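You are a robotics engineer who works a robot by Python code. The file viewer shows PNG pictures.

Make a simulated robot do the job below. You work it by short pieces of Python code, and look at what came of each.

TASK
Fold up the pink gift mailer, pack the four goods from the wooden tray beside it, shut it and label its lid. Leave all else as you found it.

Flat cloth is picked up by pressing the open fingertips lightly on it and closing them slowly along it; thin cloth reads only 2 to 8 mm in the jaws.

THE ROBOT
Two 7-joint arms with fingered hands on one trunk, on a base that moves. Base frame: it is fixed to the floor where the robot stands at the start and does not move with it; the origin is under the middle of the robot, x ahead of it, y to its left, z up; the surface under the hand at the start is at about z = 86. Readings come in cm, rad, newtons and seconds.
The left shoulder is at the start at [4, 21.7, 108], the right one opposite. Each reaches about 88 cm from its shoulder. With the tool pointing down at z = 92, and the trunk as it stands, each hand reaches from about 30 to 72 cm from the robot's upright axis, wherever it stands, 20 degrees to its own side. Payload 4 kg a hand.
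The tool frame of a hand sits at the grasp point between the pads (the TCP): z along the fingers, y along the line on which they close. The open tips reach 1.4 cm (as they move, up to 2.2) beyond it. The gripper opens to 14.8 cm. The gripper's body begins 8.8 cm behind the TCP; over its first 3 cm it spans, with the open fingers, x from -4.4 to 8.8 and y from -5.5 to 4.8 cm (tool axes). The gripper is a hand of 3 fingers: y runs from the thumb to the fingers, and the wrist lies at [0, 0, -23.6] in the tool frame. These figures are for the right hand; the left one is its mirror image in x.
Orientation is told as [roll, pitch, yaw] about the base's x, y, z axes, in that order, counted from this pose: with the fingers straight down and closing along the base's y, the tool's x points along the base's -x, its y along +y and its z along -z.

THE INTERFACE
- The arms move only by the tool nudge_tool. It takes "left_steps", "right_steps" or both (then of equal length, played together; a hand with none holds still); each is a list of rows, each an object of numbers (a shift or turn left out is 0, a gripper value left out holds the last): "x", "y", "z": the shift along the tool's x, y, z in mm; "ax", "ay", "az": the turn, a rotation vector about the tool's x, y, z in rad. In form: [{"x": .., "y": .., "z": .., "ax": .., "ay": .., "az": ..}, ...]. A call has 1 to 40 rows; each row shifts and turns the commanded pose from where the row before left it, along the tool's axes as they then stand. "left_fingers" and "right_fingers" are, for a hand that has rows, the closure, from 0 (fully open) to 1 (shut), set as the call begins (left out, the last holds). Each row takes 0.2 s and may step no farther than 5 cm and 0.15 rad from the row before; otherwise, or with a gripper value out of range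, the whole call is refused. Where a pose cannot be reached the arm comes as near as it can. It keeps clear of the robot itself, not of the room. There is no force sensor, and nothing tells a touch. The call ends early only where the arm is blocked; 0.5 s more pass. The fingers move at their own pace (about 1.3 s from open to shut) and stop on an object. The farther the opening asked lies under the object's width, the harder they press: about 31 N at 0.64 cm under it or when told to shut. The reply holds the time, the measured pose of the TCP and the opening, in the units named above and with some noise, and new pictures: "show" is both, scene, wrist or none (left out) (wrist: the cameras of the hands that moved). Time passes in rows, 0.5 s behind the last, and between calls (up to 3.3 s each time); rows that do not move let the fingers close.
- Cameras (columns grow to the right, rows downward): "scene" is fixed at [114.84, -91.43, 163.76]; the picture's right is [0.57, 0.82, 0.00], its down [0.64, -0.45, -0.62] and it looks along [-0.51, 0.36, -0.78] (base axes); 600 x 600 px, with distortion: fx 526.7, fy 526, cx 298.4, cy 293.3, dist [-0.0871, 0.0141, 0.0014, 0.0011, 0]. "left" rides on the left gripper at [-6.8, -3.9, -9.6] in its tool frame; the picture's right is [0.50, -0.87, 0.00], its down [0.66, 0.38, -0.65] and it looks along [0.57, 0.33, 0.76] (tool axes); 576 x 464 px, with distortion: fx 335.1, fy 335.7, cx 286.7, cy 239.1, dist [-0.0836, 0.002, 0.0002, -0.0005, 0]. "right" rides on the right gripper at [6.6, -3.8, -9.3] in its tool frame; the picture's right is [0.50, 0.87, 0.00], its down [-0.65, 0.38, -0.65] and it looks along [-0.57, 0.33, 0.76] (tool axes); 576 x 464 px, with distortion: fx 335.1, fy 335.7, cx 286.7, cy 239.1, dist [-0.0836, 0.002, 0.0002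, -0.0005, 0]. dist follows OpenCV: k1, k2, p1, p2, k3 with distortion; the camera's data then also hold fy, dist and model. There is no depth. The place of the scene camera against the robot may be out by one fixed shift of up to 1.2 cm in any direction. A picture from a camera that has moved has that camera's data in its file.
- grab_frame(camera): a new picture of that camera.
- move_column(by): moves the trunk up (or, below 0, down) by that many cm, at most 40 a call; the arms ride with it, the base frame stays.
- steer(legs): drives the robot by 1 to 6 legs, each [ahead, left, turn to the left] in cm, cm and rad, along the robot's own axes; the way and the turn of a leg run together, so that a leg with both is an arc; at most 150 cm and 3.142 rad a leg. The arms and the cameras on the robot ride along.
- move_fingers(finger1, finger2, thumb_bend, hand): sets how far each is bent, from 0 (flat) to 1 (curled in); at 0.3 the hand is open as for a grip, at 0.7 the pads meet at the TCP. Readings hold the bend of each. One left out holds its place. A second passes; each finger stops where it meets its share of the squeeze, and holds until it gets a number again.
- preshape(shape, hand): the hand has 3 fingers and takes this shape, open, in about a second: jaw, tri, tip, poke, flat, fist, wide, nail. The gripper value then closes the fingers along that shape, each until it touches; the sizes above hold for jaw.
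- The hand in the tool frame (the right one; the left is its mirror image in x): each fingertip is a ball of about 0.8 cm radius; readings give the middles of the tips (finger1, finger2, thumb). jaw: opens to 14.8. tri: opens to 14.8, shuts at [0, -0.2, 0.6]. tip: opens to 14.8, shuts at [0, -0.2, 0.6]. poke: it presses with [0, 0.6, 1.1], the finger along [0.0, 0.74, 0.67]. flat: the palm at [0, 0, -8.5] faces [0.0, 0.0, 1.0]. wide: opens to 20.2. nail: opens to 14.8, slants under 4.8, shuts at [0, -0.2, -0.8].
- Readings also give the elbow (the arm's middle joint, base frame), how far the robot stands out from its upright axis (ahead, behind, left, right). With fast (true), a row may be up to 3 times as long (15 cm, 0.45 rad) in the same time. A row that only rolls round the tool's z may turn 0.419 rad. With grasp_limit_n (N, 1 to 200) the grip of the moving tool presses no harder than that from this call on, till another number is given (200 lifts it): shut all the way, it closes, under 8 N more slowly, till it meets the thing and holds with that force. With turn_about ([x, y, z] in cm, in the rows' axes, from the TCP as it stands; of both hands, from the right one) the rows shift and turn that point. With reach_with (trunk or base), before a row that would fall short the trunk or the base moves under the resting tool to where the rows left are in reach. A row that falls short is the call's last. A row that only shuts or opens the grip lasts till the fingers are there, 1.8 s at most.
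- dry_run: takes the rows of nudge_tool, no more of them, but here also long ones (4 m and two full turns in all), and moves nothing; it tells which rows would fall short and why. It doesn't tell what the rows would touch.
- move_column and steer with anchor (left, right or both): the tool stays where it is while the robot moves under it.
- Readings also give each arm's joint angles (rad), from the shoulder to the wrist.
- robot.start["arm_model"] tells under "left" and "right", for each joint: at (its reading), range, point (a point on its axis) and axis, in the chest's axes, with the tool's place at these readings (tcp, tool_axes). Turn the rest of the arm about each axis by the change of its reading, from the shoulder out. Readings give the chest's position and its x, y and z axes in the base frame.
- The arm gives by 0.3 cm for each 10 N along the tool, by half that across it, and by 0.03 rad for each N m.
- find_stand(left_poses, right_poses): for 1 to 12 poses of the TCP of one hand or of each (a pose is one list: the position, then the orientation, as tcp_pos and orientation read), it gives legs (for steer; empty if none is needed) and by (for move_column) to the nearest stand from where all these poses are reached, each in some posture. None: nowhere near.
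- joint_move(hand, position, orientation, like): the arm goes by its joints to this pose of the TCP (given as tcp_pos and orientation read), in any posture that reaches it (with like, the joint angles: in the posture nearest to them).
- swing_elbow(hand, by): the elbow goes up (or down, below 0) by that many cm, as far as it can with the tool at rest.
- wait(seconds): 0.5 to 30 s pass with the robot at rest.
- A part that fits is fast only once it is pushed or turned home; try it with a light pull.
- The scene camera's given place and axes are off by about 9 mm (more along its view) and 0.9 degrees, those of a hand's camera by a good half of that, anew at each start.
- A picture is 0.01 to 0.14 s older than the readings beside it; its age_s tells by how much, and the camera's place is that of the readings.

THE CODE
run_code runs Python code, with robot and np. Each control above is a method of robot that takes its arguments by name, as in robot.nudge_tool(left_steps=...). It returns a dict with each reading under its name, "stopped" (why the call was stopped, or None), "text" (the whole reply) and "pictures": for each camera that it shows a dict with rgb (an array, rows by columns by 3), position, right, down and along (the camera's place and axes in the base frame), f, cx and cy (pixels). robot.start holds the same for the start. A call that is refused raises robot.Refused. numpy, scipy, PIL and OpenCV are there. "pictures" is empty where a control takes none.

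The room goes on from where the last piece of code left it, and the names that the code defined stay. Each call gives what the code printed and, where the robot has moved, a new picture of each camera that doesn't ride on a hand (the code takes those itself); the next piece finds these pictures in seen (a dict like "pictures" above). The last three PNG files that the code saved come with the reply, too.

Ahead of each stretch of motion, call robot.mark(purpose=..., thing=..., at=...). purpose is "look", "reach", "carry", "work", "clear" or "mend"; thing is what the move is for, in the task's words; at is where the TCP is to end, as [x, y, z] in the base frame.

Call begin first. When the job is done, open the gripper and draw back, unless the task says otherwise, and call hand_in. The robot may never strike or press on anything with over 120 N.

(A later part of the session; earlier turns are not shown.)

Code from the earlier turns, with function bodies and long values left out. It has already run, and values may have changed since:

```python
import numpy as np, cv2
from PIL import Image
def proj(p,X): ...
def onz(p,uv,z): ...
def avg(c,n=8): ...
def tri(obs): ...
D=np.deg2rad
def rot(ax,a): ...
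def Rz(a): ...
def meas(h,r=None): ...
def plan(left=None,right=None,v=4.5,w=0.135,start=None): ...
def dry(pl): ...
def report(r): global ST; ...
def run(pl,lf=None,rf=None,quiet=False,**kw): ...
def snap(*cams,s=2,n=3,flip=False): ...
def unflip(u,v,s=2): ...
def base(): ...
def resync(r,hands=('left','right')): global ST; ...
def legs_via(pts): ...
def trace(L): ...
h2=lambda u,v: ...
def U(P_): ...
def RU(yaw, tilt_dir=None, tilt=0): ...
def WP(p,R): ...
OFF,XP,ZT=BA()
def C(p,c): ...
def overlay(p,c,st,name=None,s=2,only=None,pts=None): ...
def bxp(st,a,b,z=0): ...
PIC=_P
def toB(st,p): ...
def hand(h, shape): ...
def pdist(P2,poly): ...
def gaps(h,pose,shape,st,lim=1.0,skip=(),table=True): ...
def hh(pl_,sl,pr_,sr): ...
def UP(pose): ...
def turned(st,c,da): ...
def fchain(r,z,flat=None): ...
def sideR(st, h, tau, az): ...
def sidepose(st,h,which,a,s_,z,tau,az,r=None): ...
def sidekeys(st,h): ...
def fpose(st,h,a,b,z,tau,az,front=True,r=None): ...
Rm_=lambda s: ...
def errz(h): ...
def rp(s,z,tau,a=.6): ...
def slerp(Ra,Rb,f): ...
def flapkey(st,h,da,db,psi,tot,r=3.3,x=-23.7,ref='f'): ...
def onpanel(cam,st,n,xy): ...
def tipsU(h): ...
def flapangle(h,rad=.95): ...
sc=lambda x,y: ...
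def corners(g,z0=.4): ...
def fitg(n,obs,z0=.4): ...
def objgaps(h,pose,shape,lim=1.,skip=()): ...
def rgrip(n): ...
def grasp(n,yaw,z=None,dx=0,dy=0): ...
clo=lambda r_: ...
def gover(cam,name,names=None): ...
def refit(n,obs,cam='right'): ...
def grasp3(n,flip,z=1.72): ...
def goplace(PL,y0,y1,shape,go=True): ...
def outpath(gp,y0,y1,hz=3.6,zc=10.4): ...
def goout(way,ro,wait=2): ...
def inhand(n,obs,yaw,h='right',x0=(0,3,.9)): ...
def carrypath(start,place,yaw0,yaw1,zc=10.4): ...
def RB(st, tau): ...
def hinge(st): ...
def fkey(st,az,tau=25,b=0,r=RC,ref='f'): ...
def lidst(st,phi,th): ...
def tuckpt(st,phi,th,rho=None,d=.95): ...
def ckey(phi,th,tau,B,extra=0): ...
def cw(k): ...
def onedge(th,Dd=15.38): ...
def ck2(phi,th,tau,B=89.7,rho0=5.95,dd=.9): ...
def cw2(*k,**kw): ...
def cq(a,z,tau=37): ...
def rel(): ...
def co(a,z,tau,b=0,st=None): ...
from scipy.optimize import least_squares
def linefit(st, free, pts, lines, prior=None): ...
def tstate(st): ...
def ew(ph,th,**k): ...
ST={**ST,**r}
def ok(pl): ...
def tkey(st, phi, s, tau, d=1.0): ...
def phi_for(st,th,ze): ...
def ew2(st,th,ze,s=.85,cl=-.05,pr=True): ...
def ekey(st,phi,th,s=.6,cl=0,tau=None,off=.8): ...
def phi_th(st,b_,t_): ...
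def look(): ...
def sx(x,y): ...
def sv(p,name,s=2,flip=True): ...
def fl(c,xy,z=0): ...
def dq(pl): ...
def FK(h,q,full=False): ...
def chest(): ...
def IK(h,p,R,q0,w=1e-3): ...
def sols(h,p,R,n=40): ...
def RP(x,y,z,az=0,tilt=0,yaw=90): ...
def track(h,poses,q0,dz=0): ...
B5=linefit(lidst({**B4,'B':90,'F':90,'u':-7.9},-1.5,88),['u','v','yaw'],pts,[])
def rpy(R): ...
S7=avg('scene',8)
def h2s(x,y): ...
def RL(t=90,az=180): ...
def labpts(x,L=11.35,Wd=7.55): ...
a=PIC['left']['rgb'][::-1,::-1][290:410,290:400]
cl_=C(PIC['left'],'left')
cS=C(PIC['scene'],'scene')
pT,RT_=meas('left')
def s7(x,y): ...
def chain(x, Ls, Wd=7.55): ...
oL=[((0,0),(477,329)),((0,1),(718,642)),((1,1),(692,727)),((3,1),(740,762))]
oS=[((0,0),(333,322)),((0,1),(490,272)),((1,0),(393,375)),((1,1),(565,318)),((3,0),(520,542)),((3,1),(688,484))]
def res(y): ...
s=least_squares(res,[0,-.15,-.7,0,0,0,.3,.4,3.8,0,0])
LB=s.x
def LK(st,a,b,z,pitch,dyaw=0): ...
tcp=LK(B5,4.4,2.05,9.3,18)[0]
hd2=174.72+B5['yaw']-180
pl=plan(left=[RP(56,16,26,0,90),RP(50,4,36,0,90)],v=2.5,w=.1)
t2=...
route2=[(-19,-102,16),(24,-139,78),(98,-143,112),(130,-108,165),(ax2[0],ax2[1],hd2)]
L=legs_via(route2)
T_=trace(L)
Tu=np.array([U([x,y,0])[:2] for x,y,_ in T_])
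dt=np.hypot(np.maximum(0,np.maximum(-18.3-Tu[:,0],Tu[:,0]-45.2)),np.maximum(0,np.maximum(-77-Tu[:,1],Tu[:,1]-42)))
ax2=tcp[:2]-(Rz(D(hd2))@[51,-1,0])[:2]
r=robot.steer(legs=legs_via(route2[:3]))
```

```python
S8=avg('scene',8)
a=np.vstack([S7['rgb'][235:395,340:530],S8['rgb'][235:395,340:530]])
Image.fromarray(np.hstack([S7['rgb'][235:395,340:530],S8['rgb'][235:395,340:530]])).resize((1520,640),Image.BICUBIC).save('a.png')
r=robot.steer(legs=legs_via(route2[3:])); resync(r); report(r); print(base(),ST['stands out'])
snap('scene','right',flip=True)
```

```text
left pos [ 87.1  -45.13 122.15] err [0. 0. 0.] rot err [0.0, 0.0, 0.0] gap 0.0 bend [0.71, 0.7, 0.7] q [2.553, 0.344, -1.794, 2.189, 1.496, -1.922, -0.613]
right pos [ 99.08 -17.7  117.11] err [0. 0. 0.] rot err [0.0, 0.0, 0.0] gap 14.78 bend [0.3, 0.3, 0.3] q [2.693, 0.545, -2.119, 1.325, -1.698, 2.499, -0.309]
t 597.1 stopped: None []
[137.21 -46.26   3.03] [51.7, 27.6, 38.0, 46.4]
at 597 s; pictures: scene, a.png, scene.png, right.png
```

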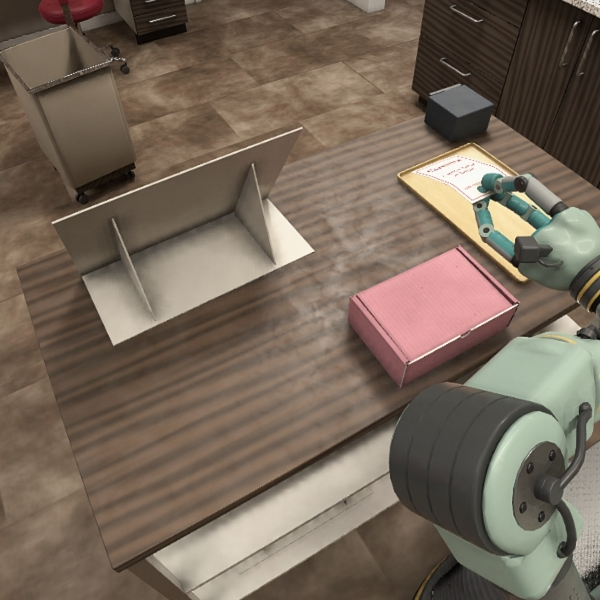

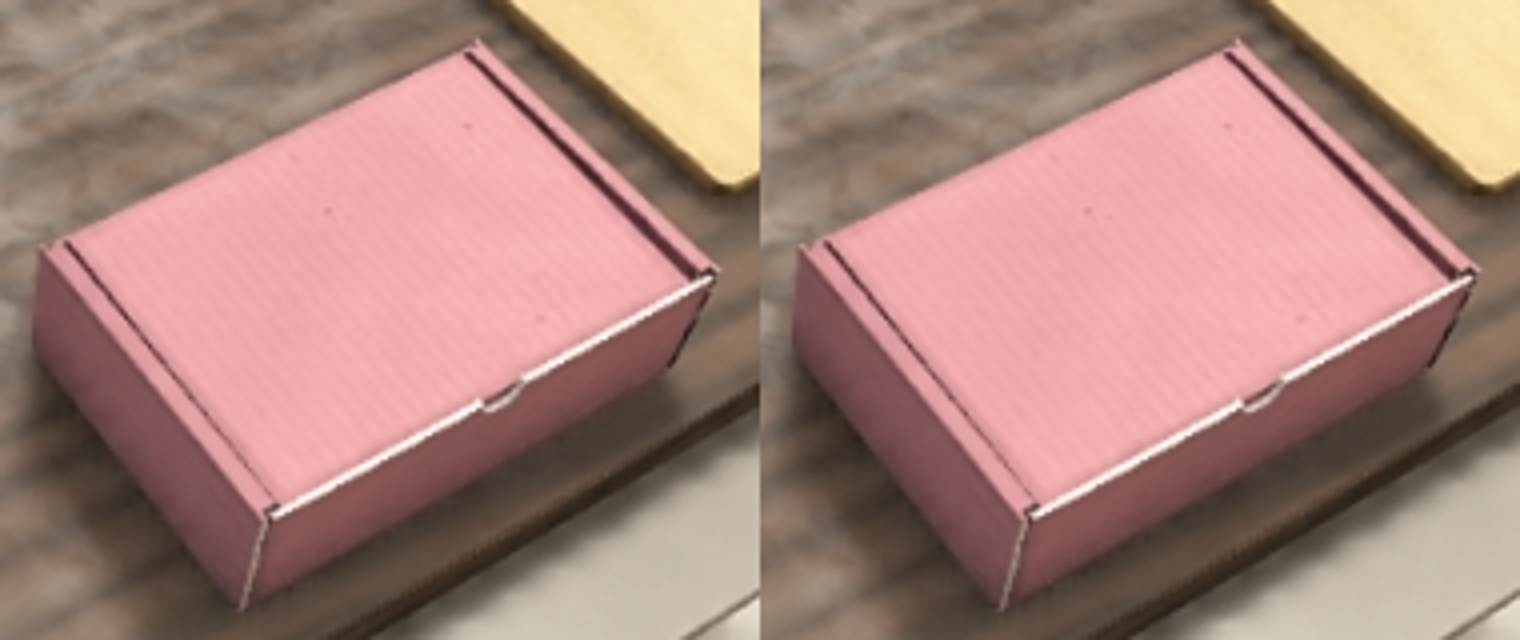

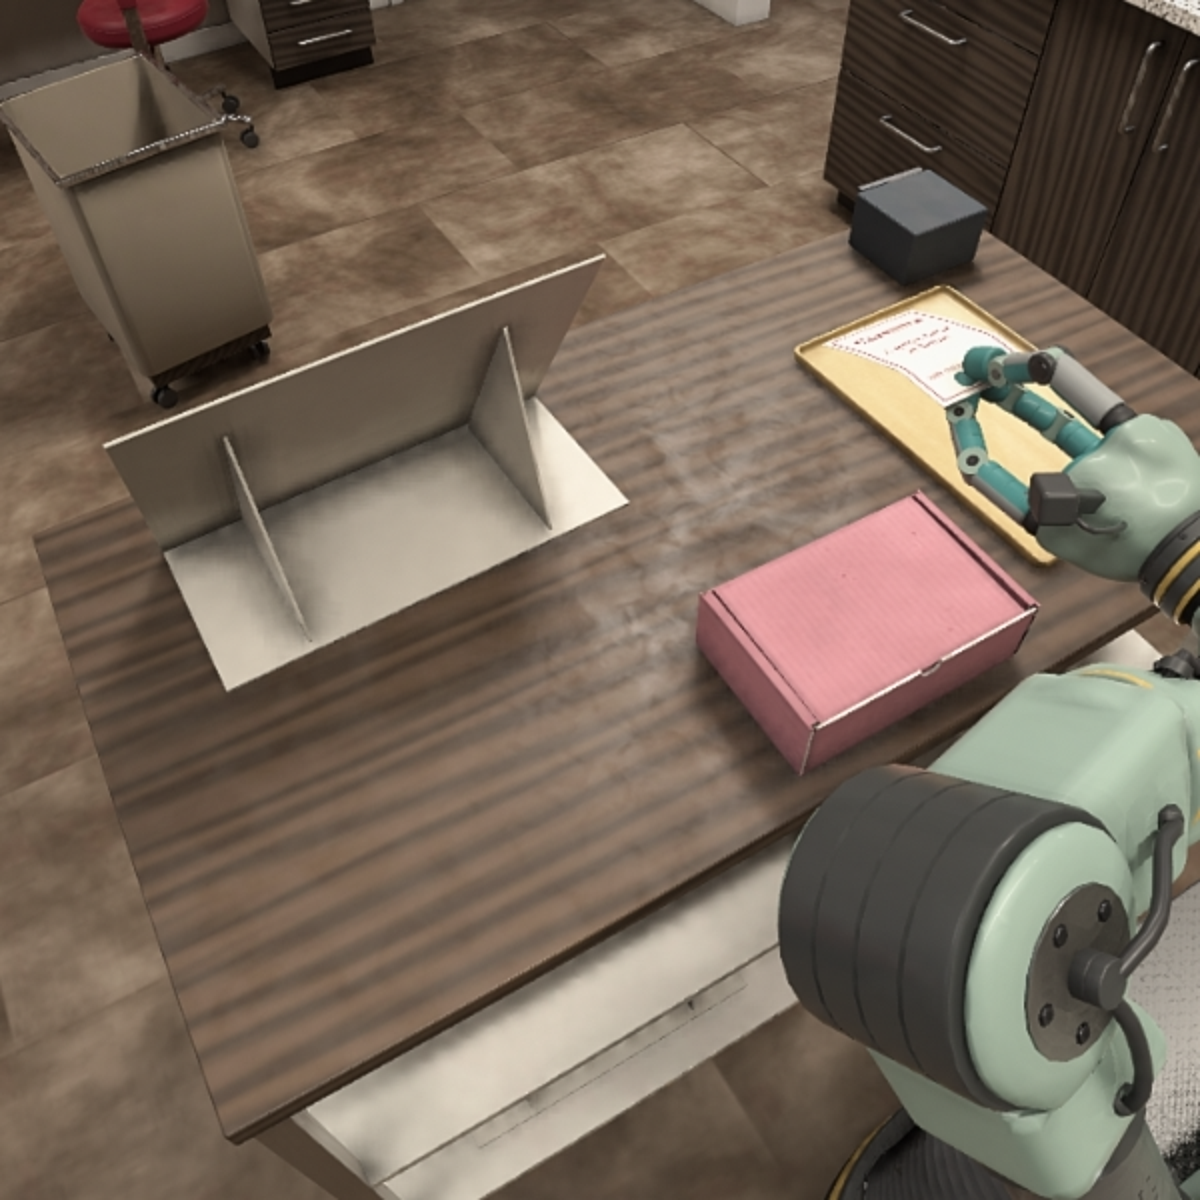

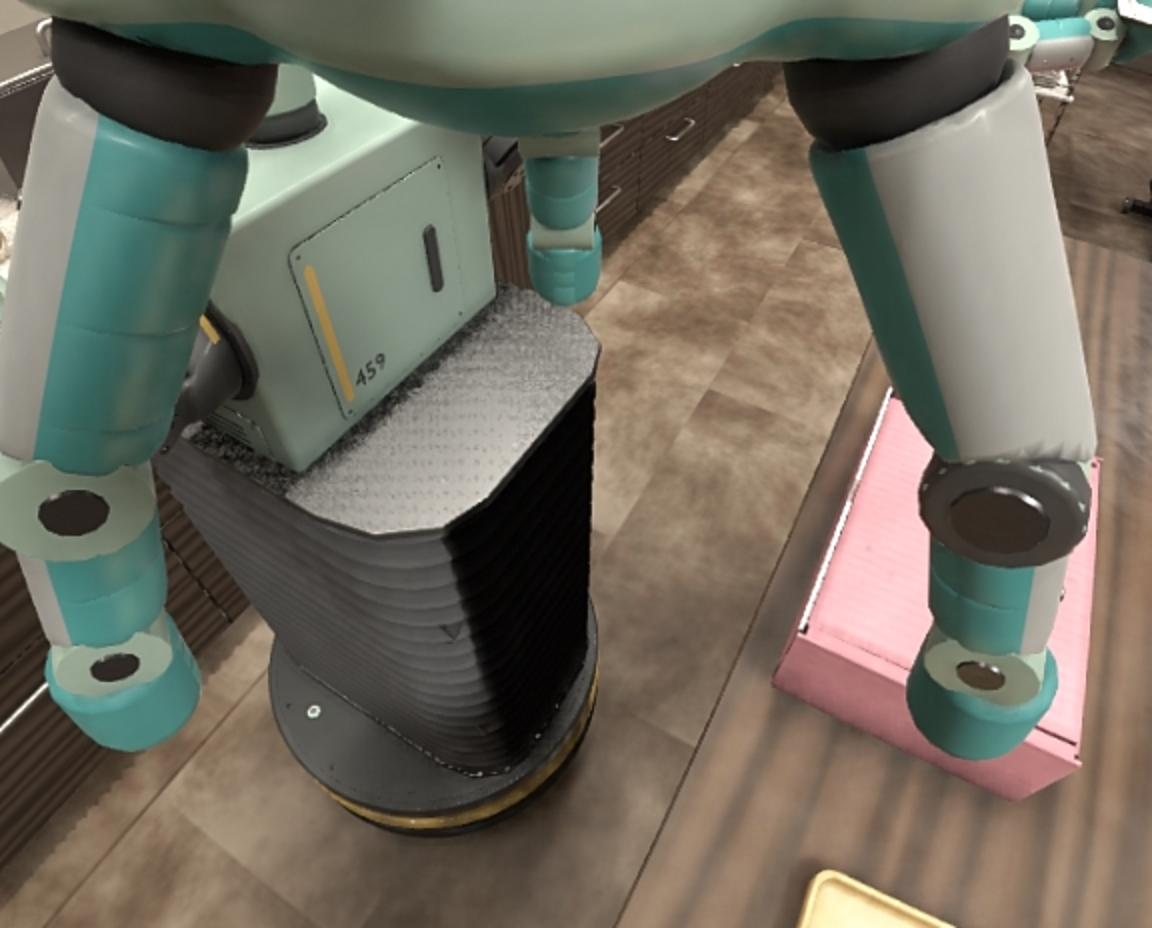

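```python
RPN=3.5
def PK(st,a,b,z,tau=1.0): return WP(*fkey(st,(a,z),tau,b=b,r=RPN))
lw=[LK(B5,3.8,1.8,18,3),LK(B5,3.8,2.05,12.4,5)]
rw=[WP([-8,-38,30],RU(90)),PK(B5,-4.9,6,22),PK(B5,-4.9,2.05,15)]
pl=plan(left=lw,right=rw,v=2.5,w=.1); print(len(pl['left']))
print([hh(UP(a),(.8,)*3,UP(b),(6,)*3)[0] for a,b in zip(pl['left'],pl['right'])])
if ok(pl):
    robot.mark(purpose='carry',thing='label',at=pl['left'][-1][0].round(1).tolist())
    r=run(pl,rf=clo(RPN),grasp_limit_n=12); print(toB(B5,tipsU('left')).round(2),toB(B5,tipsU('right')).round(2))
    snap('scene','left','right',flip=True,n=5)
```

```text
18
[16.2, 15.16, 13.62, 12.11, 10.83, 9.89, 9.38, 9.23, 8.38, 7.23, 6.28, 5.79, 5.73, 5.89, 6.04, 6.25, 6.53, 6.68]
right hand would fall short: row 8, 9, 10, 12 (row 8: joint 3, 6 at its end (1 is at the shoulder); short by 2.6 cm and 0.0 rad; the last pose is in reach with the trunk moved by 10.0 cm; with reach_with the robot looks for a place from which the rows are in reach)
left fingertips at the last pose, as now bent (base frame): [[85.1, -40.3, 98.0], [85.1, -39.2, 98.0], [85.0, -39.7, 99.1]]
right fingertips at the last pose, as now bent (base frame): [[80.1, -32.3, 101.0], [78.6, -46.5, 101.0], [67.1, -38.2, 101.2]]
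at 597 s; pictures: scene
```

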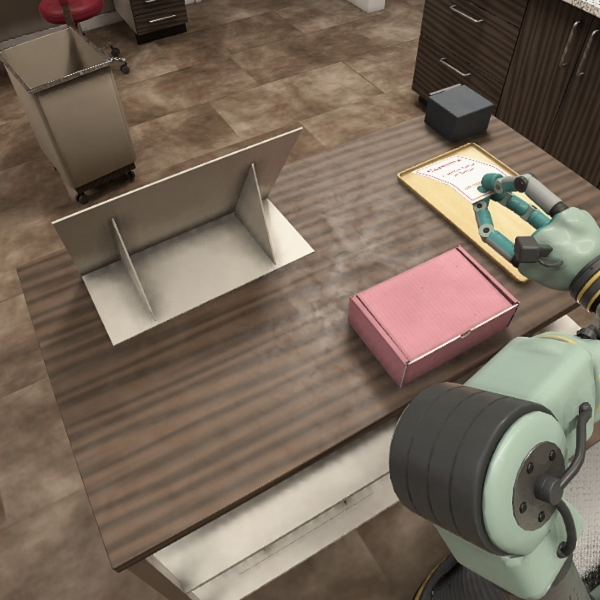

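```python
rw=[WP([-12,-40,25],RU(90,0,8)),PK(B5,-4.9,9,18,15),PK(B5,-4.9,2.05,13.5,15)]
lw=[LK(B5,3.8,1.8,16,3),LK(B5,3.8,2.05,12.4,5)]
pl=plan(left=lw,right=rw,v=2.5,w=.1); print(len(pl['left']))
print([hh(UP(a),(.8,)*3,UP(b),(5,)*3)[0] for a,b in zip(pl['left'],pl['right'])])
LC=chain(LB[:8],[LB[8],(11.35-LB[8])/2,(11.35-LB[8])/2]); LCd=np.array([LC[i,j]*(1-f)+LC[i+1,j]*f for i in range(3) for j in (0,1) for f in (0,.5,1)]+list(LC.mean(1)))
def labgap(pl_,pr_,sh):
    a,ra,na=hand('right',sh); A=pr_[0]+a@pr_[1].T; X=pl_[0]+LCd@pl_[1].T
    return round(float((np.linalg.norm(A[:,None]-X,axis=2)-ra[:,None]).min()),1)
print([labgap(a,b,(4.5,)*3) for a,b in zip(pl['left'],pl['right'])]); dry(pl)
```

```text
17
[16.19, 15.01, 13.5, 11.91, 10.41, 9.07, 8.03, 7.45, 7.3, 6.71, 5.81, 5.23, 4.88, 4.73, 5.08, 5.86, 6.31]
[20.1, 18.3, 16.4, 14.5, 12.6, 10.7, 8.9, 7.4, 5.9, 4.7, 3.3, 1.9, 1.6, 2.2, 2.2, 2.4, 2.4]
every row is in reach
left fingertips at the last pose, as now bent (base frame): [[85.1, -40.4, 98.0], [85.1, -39.3, 98.0], [85.0, -39.7, 99.1]]
right fingertips at the last pose, as now bent (base frame): [[80.0, -32.3, 98.9], [78.6, -46.5, 99.0], [67.4, -38.2, 102.1]]
at 597 s; pictures: scene
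```

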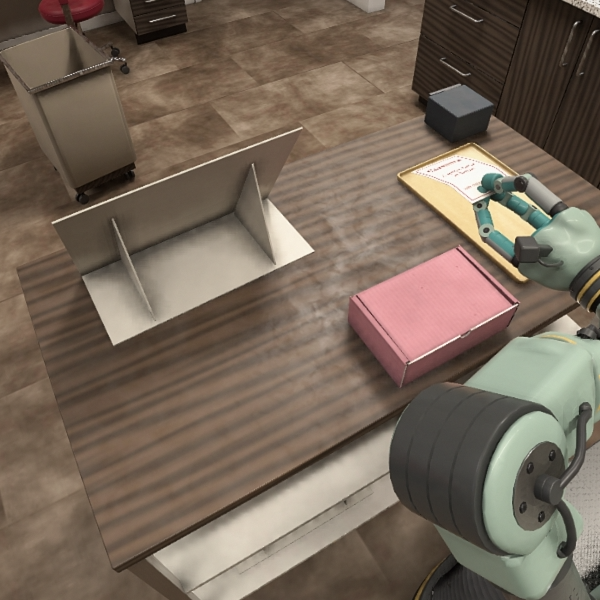

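```python
rw[-1]=PK(B5,-4.9,2.05,14.2,15)
pl={'left':plan(left=lw,v=2.5,w=.1)['left'],'right':plan(right=rw,v=2.3,w=.1)['right']}
n=max(map(len,pl.values())); pl={h:x+[x[-1]]*(n-len(x)) for h,x in pl.items()}
print(n,min(labgap(a,b,(4.5,)*3) for a,b in zip(pl['left'],pl['right'])),min(hh(UP(a),(.8,)*3,UP(b),(5,)*3)[0] for a,b in zip(pl['left'],pl['right'])))
if ok(pl):
    robot.mark(purpose='carry',thing='label',at=pl['left'][-1][0].round(1).tolist())
    r=run(pl,rf=clo(RPN),grasp_limit_n=12); print(toB(B5,tipsU('left')).round(2),toB(B5,tipsU('right')).round(2))
    snap('scene','left','right',flip=True,n=5)
```

```text
18 2.9 5.93
every row is in reach
left fingertips at the last pose, as now bent (base frame): [[85.1, -40.3, 98.0], [85.1, -39.2, 98.0], [85.0, -39.7, 99.1]]
right fingertips at the last pose, as now bent (base frame): [[80.0, -32.3, 99.6], [78.6, -46.5, 99.7], [67.4, -38.2, 102.8]]
left pos [ 85.69 -39.75  98.37] err [ 0.07  0.27 -0.17] rot err [0.002, 0.005, 0.0] gap 0.0 bend [0.71, 0.7, 0.7] q [2.25, -0.068, -2.176, 2.288, 1.461, -2.241, 0.18]
right pos [ 75.58 -39.03 101.23] err [ 0.14 -0.04 -0.14] rot err [-0.003, -0.002, 0.003] gap 5.41 bend [0.56, 0.56, 0.55] q [2.119, 0.014, -1.85, 0.888, -1.77, 1.871, 0.227]
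t 602.0 stopped: None ["left joints allow a turn about the tool's z of: [3.142, -2.793]", "right joints allow a turn about the tool's z of: [2.793, -3.142]"]
[[ 3.37  1.71 11.73]
 [ 3.3   2.84 11.78]
 [ 3.24  2.34 12.81]] [[-4.79  5.06 14.  ]
 [-4.79 -0.99 14.03]
 [-9.83  1.99 15.43]]
at 602 s; pictures: scene, scene.png, left.png, right.png
```

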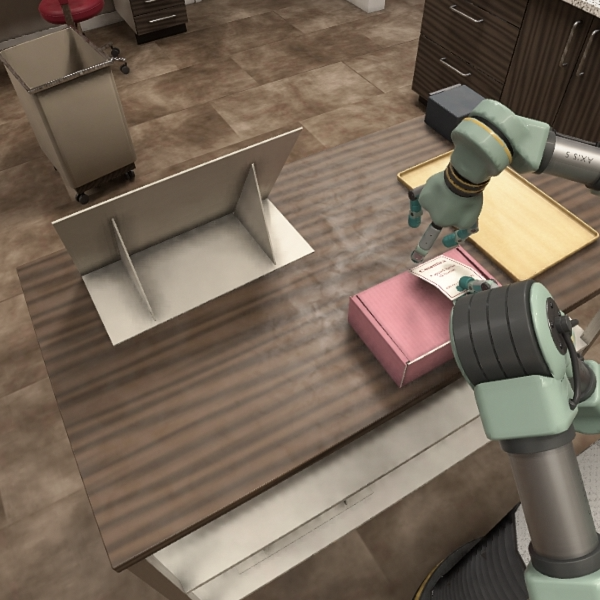

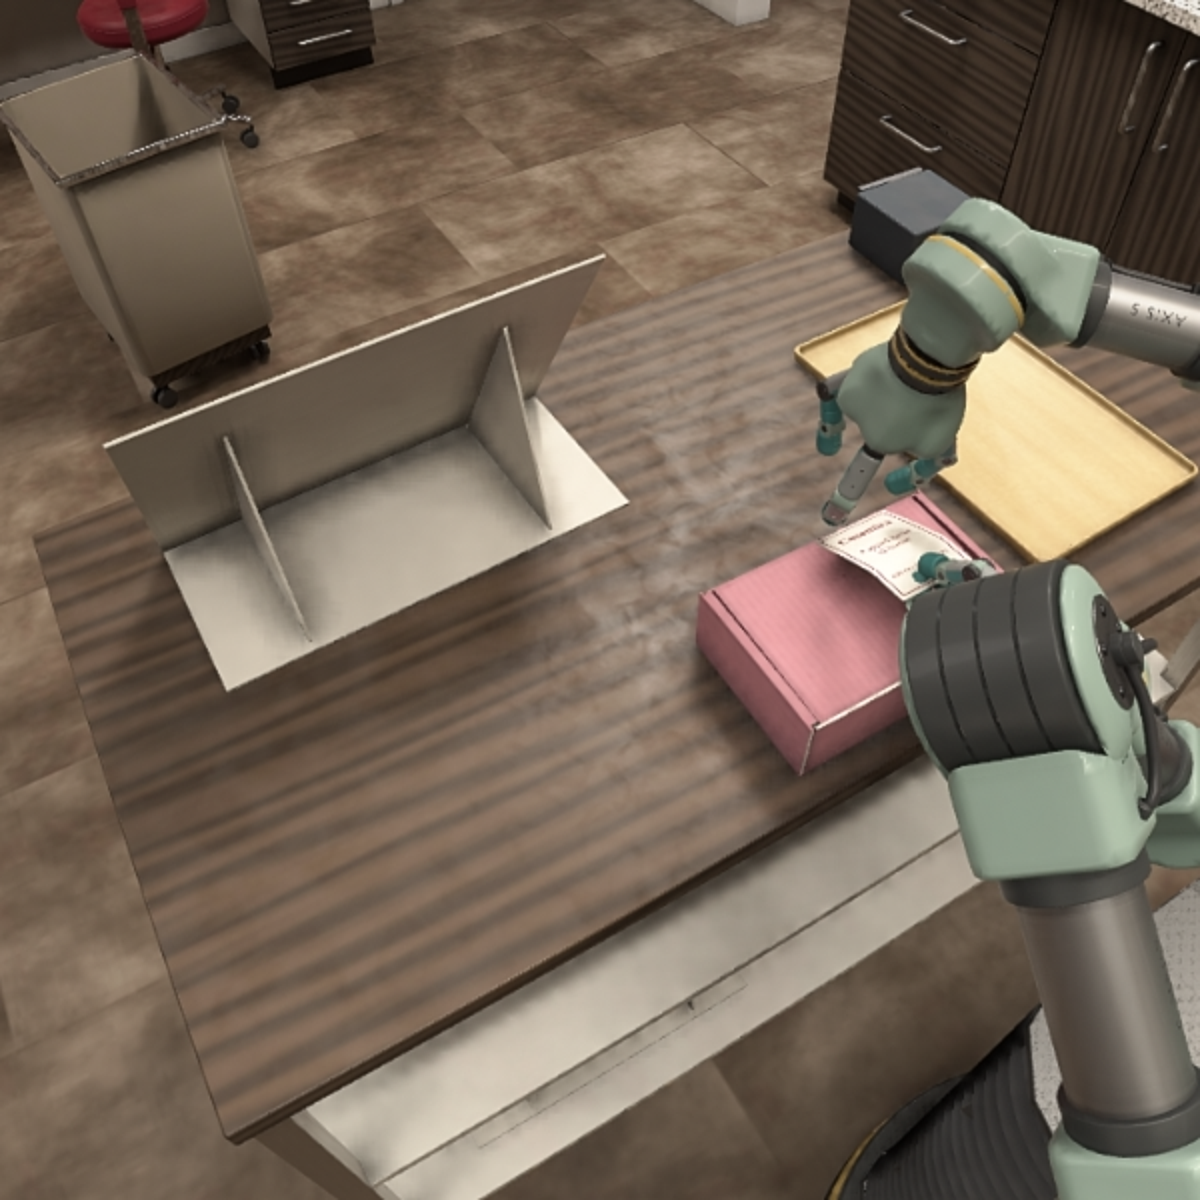

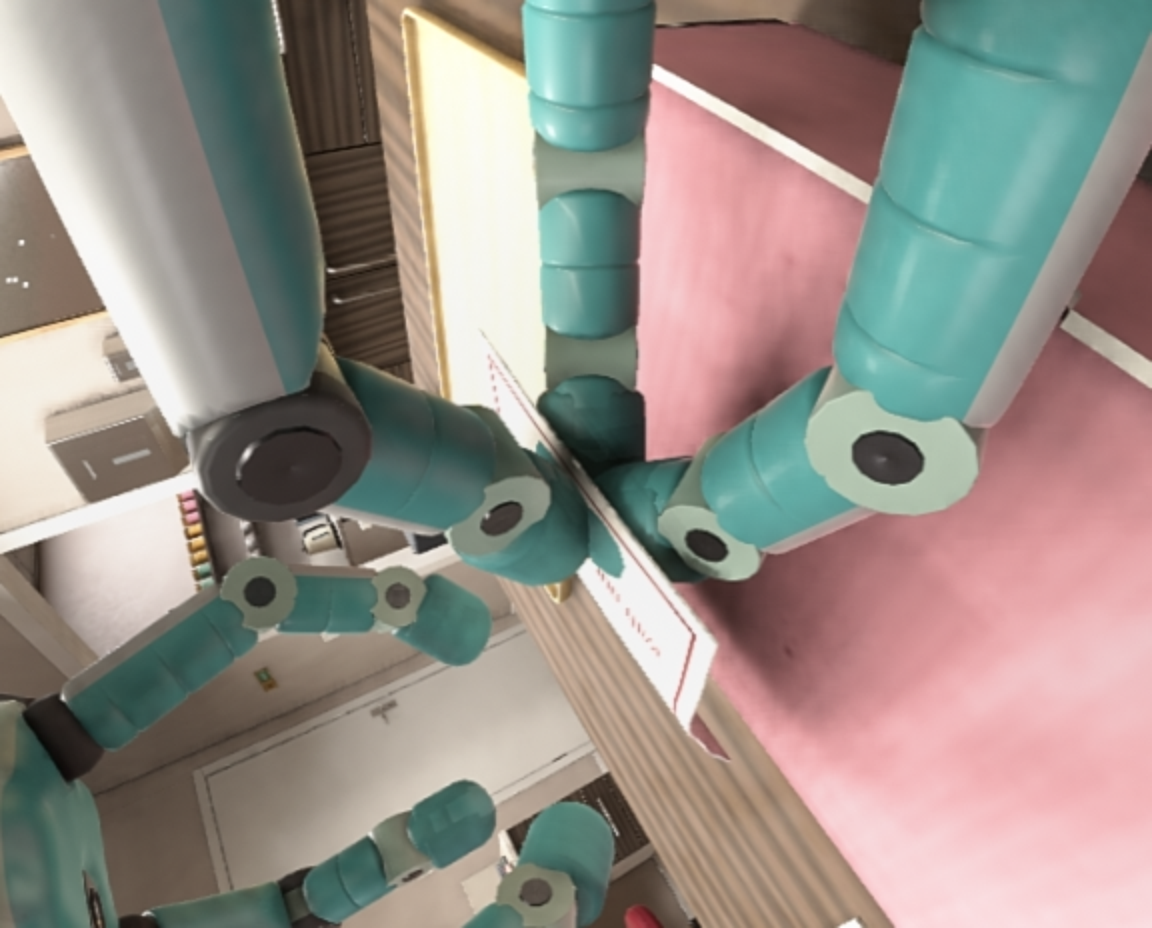

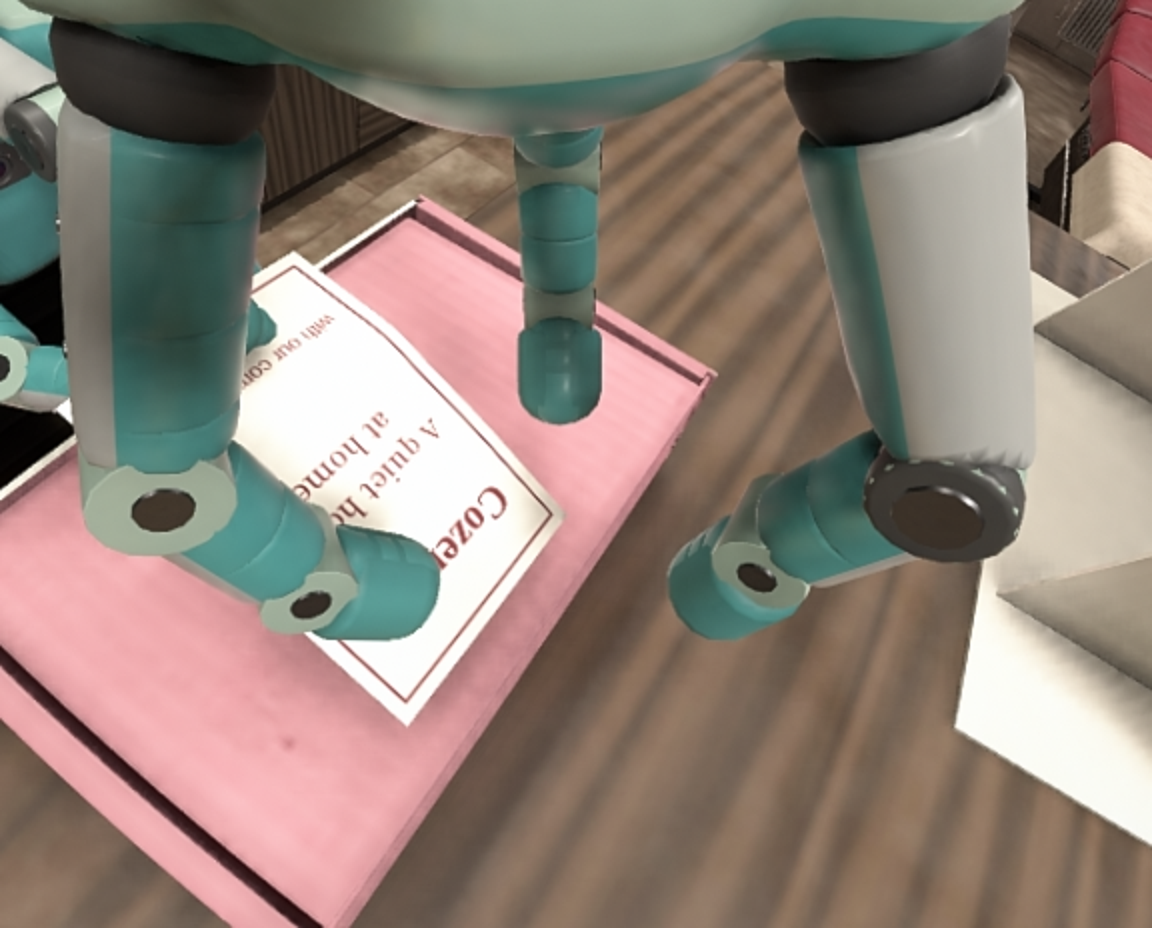

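```python
pts=[('right','oM',(7.8,-19.05),(419,196)),('right','oM',(-7.8,-19.05),(717,373))]
lines=[('right','lid',(-14.8,10.75),(-29.75,10.75),[(5,651),(150,773),(315,920)]),('right','oP',(7.8,19.05),(-7.8,19.05),[(5,724),(120,825),(230,924)]),('right','lid',(-14.8,10.75),(-14.8,-10.75),[(690,405),(560,598),(345,918)])]
B6=linefit(B5,['u','v','yaw'],pts,lines)
cr_=C(PIC['right'],'right'); cS=C(PIC['scene'],'scene'); cl_=C(PIC['left'],'left')
for n,obs in [('far M',[(cr_,unflip(565,515)),(cS,h2(820,542))]),('far M (3)',[(cr_,unflip(565,515)),(cS,h2(820,542)),(cl_,unflip(730,762))]),('far M (r,l)',[(cr_,unflip(565,515)),(cl_,unflip(730,762))]),('far P',[(cr_,unflip(407,726)),(cS,h2(885,509))]),('near M',[(cr_,unflip(295,252)),(cS,h2(905,601))]),('near M (r,l)',[(cr_,unflip(295,252)),(cl_,unflip(718,642))])]:
    X,res=tri([(c_,np.array([uv])) for c_,uv in obs]); print(n,toB(B5,U(X)).round(2),toB(B6,U(X)).round(2),res)
pT,RT_=meas('left'); print('model',toB(B5,U(pT+LC.reshape(-1,3)@RT_.T)).round(2)[[0,1,6,7]])
overlay(PIC['right'],'right',B5,name='right.png')
```

```text
{'u': (-8.18, 0.07), 'v': (-19.59, 0.05), 'yaw': (179.66, 0.32)}
res [ 0.7 -0.6  0.9 -1.1 -0.2  1.7 -0.2  1.  -0.1  0.8 -0.3 -0.4  0.2 -0.  -0.   0. ]
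far M [[-6.01 -1.01  9.22]] [[-6.22 -1.13  9.22]] [0.2 0.2]
far M (3) [[-6.   -1.12  9.11]] [[-6.21 -1.24  9.11]] [0.17 0.27 0.17]
far M (r,l) [[-6.15 -1.26  8.98]] [[-6.36 -1.38  8.98]] [0.01 0.01]
far P [[-6.09  6.37  9.14]] [[-6.28  6.24  9.14]] [0.04 0.04]
near M [[ 4.5  -1.34 12.7 ]] [[ 4.3  -1.49 12.7 ]] [0.1 0.1]
near M (r,l) [[ 4.48 -1.45 12.62]] [[ 4.28 -1.6  12.62]] [0.01 0.01]
model [[ 4.79  6.08 12.53]
 [ 4.77 -1.47 12.52]
 [-5.73  6.11  8.66]
 [-5.76 -1.44  8.64]]
at 602 s; pictures: right.png
```

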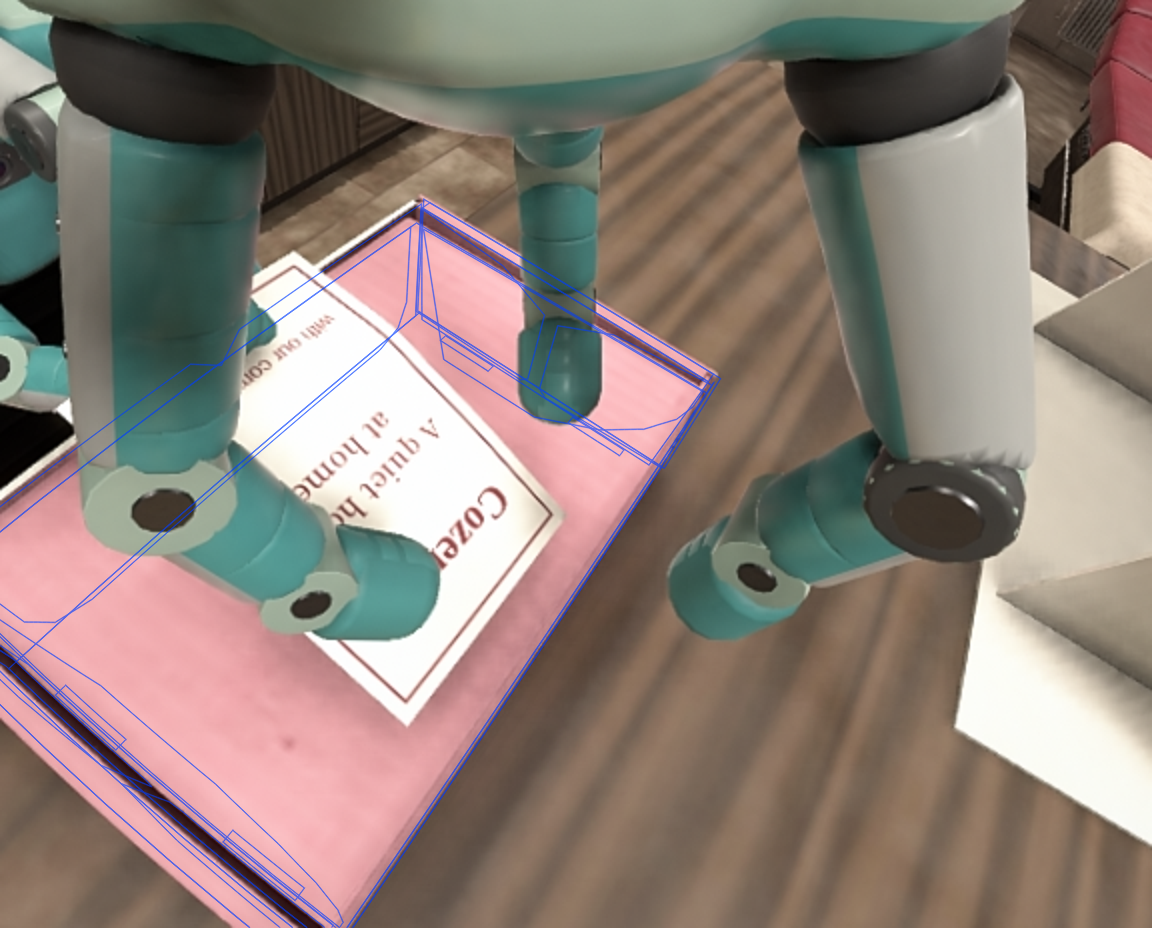

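```python
lw=[LK(B5,4.2,1.8,11.3,5,1.0),LK(B5,4.25,1.8,10.65,5,1.0),LK(B5,4.45,1.8,10.2,11,1.0),LK(B5,4.55,1.8,9.85,17,1.0)]
rw=[PK(B5,-4.7,2.05,11.0,14)]
pl=plan(left=lw,right=rw,v=.35,w=.035); print(len(pl['left']),min(hh(UP(a),(.8,)*3,UP(b),(RPN,)*3)[0] for a,b in zip(pl['left'],pl['right'])))
print(gaps('left',UP(lw[-1]),(.8,)*3,B5,lim=1.2))
if ok(pl):
    robot.mark(purpose='carry',thing='label',at=pl['left'][-1][0].round(1).tolist())
    r=run(pl); print(toB(B5,tipsU('left')).round(2),toB(B5,tipsU('right')).round(2))
    snap('scene','left','right',flip=True,n=5)
```

```text
13 6.57
{('F', 'f1mid'): 0.56, ('F', 'f2mid'): 0.56, ('lid', 'f1mid'): 1.06, ('lid', 'f2mid'): 1.03, ('tuck', 'f1mid'): 1.06, ('tuck', 'f2mid'): 1.03}
every row is in reach
left fingertips at the last pose, as now bent (base frame): [[85.9, -40.7, 95.4], [85.9, -39.5, 95.4], [85.5, -40.0, 96.4]]
right fingertips at the last pose, as now bent (base frame): [[77.4, -36.2, 97.0], [76.8, -42.2, 97.0], [72.1, -38.7, 98.3]]
left pos [ 86.39 -40.21  95.89] err [ 0.05  0.13 -0.1 ] rot err [0.003, 0.002, 0.002] gap 0.0 bend [0.71, 0.7, 0.7] q [2.215, 0.014, -2.063, 2.278, 1.501, -2.066, -0.04]
right pos [ 75.59 -39.05  97.99] err [-0.03 -0.04 -0.16] rot err [-0.001, 0.001, -0.005] gap 5.41 bend [0.56, 0.56, 0.55] q [2.073, 0.044, -1.843, 0.981, -1.785, 1.815, 0.319]
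t 604.9 stopped: None ["left joints allow a turn about the tool's z of: [2.967, -2.967]", "right joints allow a turn about the tool's z of: [2.793, -3.316]"]
[[ 4.24  1.32  9.16]
 [ 4.14  2.45  9.2 ]
 [ 3.87  1.94 10.19]] [[-4.73  5.03 10.79]
 [-4.79 -1.02 10.81]
 [-9.82  2.   12.14]]
at 605 s; pictures: scene, scene.png, left.png, right.png
```

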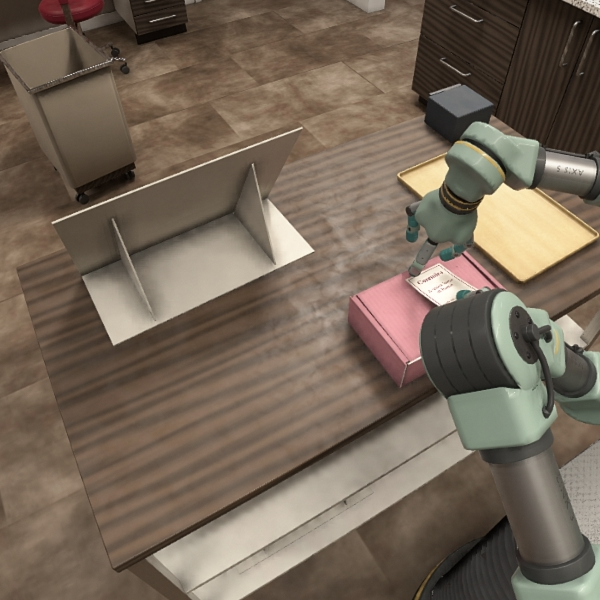

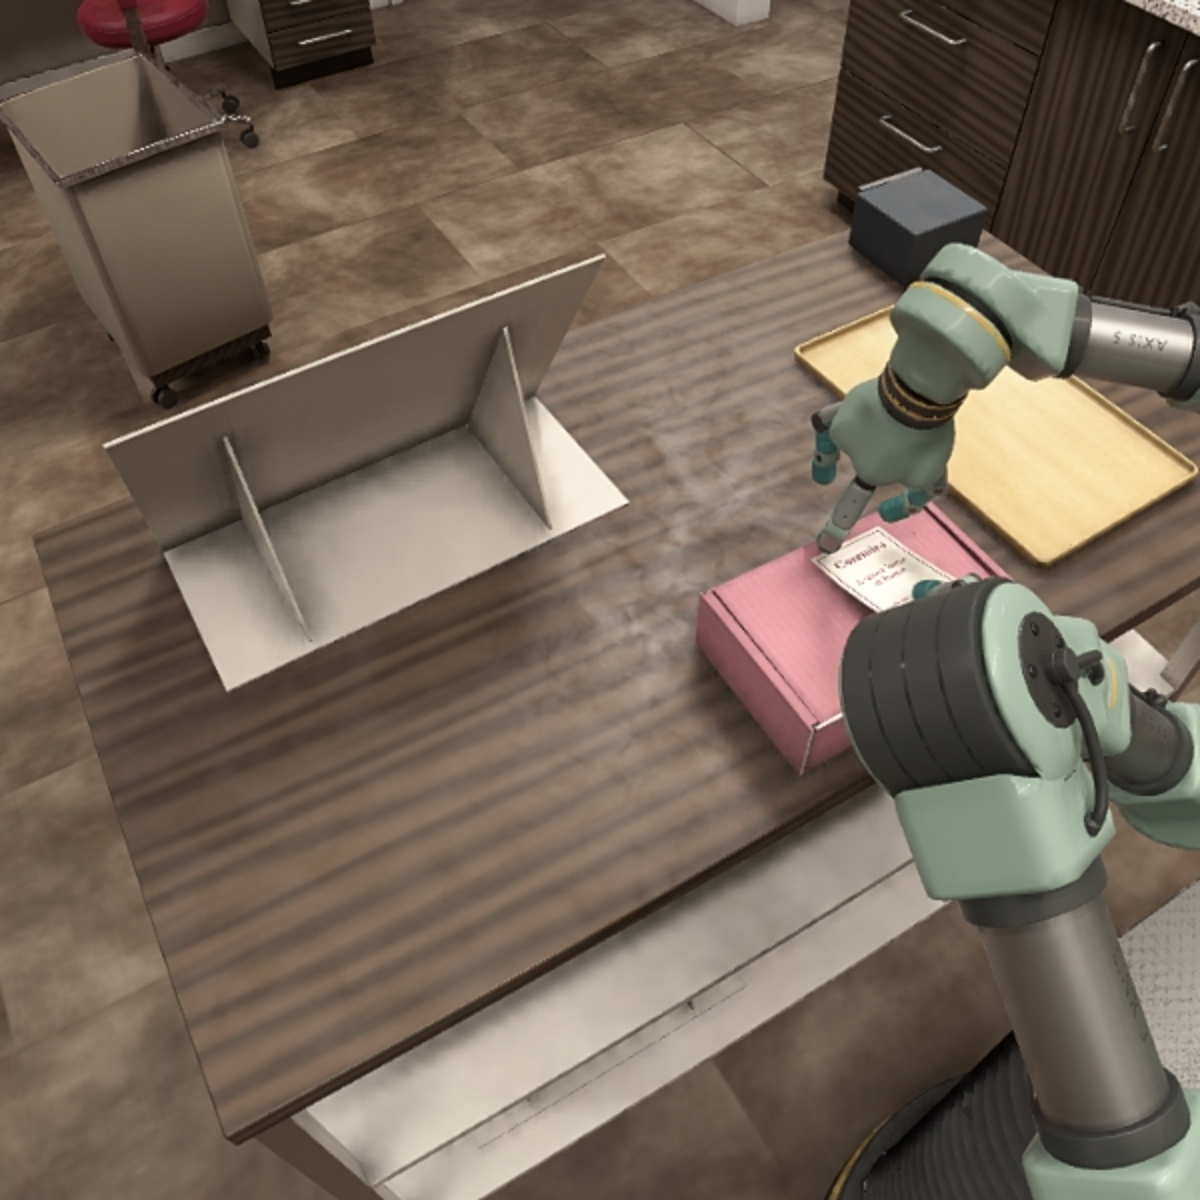

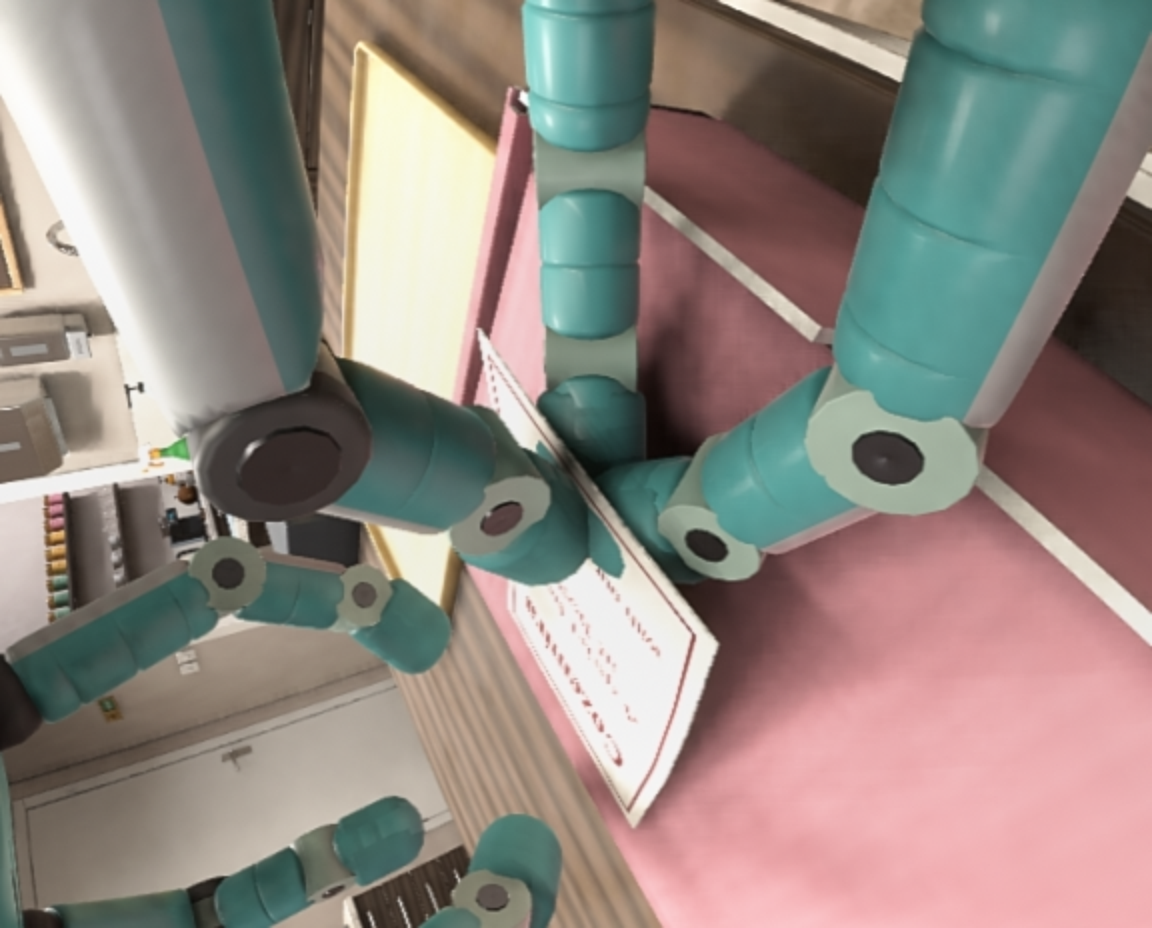

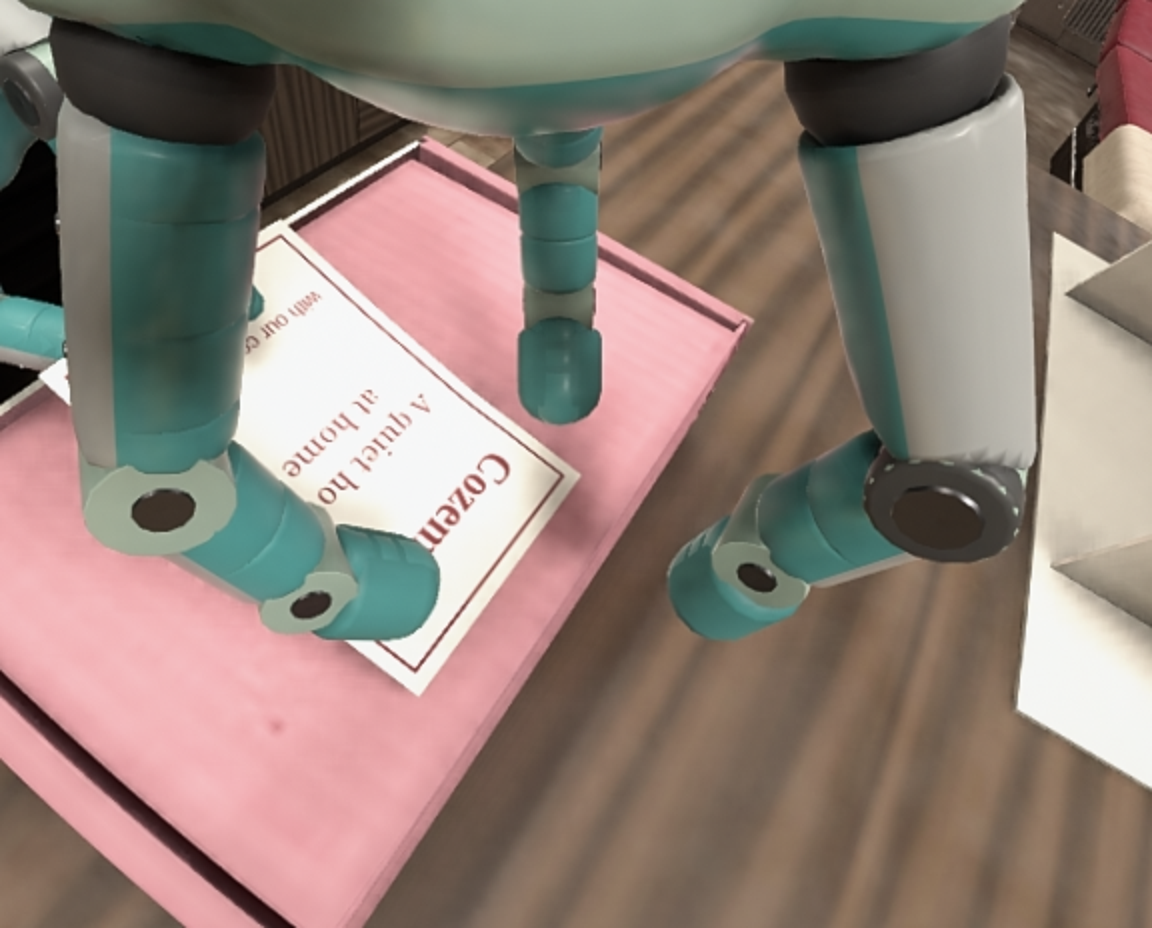

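```python
cr_=C(PIC['right'],'right'); cS=C(PIC['scene'],'scene'); cl_=C(PIC['left'],'left')
def onB(c,uv,z,st=B5): return toB(st,U(onz(c,np.array([uv]),ZT+z)))[0].round(2)
for n,xy in [('lab far M',(579,477)),('lab far P',(418,696)),('oM back',(753,321)),('oM front',(425,135)),('lid M back',(737,331)),('lid P edge',(5,671)),('lid P edge',(305,922)),('oP outer',(5,767)),('oP outer',(180,924)),('hinge inner',(585,562)),('hinge outer',(598,572)),('hinge inner',(345,918)),('hinge outer',(365,918))]:
    print('right',n,onB(cr_,unflip(*xy),7.33))
for n,xy in [('lab far M',(812,560)),('lab far P',(877,527)),('oM back',(699,594)),('oM front',(815,728)),('hinge',(770,567))]:
    print('scene',n,onB(cS,h2(*xy),7.33))
for n,obs in [('far M (r,l)',[(cr_,unflip(579,477)),(cl_,unflip(634,828))]),('near M (r,l)',[(cr_,unflip(280,219)),(cl_,unflip(718,644))]),('near P (r,l)',[(cr_,unflip(39,376)),(cl_,unflip(477,329))]),('far P (r,l)',[(cr_,unflip(418,696)),(cl_,unflip(508,612))])]:
    X,res=tri([(c_,np.array([uv])) for c_,uv in obs]); print(n,toB(B5,U(X)).round(2),res)
```

```text
right lab far M [-5.83 -1.6   7.33]
right lab far P [-5.86  5.94  7.33]
right oM back [ -7.63 -11.81   7.33]
right oM front [  7.98 -11.88   7.33]
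right lid M back [ -7.33 -10.83   7.33]
right lid P edge [ 1.8  10.86  7.33]
right lid P edge [-6.74 10.77  7.33]
right oP outer [ 0.16 12.15  7.33]
right oP outer [-4.79 12.13  7.33]
right hinge inner [-7.34  0.62  7.33]
right hinge outer [-7.78  0.66  7.33]
right hinge inner [-7.34 10.29  7.33]
right hinge outer [-7.67 10.08  7.33]
scene lab far M [-5.7  -1.55  7.33]
scene lab far P [-5.86  5.76  7.33]
scene oM back [ -7.5  -12.01   7.33]
scene oM front [  7.95 -11.52   7.33]
scene hinge [-6.9  -5.14  7.33]
far M (r,l) [[-5.81 -1.8   7.13]] [0.05 0.05]
near M (r,l) [[ 5.27 -1.8  10.17]] [0.11 0.11]
near P (r,l) [[ 5.06  5.9  10.22]] [0.14 0.14]
far P (r,l) [[-5.92  5.75  7.18]] [0.18 0.18]
at 605 s; pictures: none, as the robot has not moved
```

```python
pl=plan(left=[LK(B5,4.7,1.8,9.8,17,1.0)],right=[PK(B5,-4.55,2.1,8.8,14),PK(B5,-4.55,2.1,7.95,14)],v=.35,w=.035)
if ok(pl):
    robot.mark(purpose='work',thing='label',at=pl['right'][-1][0].round(1).tolist())
    r=run(pl); print(toB(B5,tipsU('left')).round(2),toB(B5,tipsU('right')).round(2))
    snap('left','right',flip=True,n=4)
```

```text
every row is in reach
left fingertips at the last pose, as now bent (base frame): [[86.0, -40.7, 95.3], [86.0, -39.6, 95.3], [85.7, -40.0, 96.3]]
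right fingertips at the last pose, as now bent (base frame): [[77.6, -36.2, 94.0], [77.0, -42.2, 94.0], [72.2, -38.7, 95.2]]
left pos [ 86.38 -40.08  95.92] err [-0.11  0.27 -0.02] rot err [0.003, 0.002, 0.002] gap 0.0 bend [0.71, 0.7, 0.7] q [2.215, 0.01, -2.065, 2.278, 1.501, -2.066, -0.035]
right pos [ 75.75 -39.03  95.31] err [-0.02 -0.05  0.21] rot err [-0.002, 0.002, 0.0] gap 5.42 bend [0.56, 0.56, 0.55] q [2.035, 0.07, -1.836, 1.059, -1.803, 1.759, 0.396]
t 607.1 stopped: None ["left joints allow a turn about the tool's z of: [2.967, -2.967]", "right joints allow a turn about the tool's z of: [2.618, -3.316]"]
[[ 4.22  1.45  9.19]
 [ 4.11  2.58  9.23]
 [ 3.85  2.07 10.22]] [[-4.55  5.03  8.21]
 [-4.61 -0.92  8.31]
 [-9.67  2.01  9.46]]
at 607 s; pictures: scene, left.png, right.png
```

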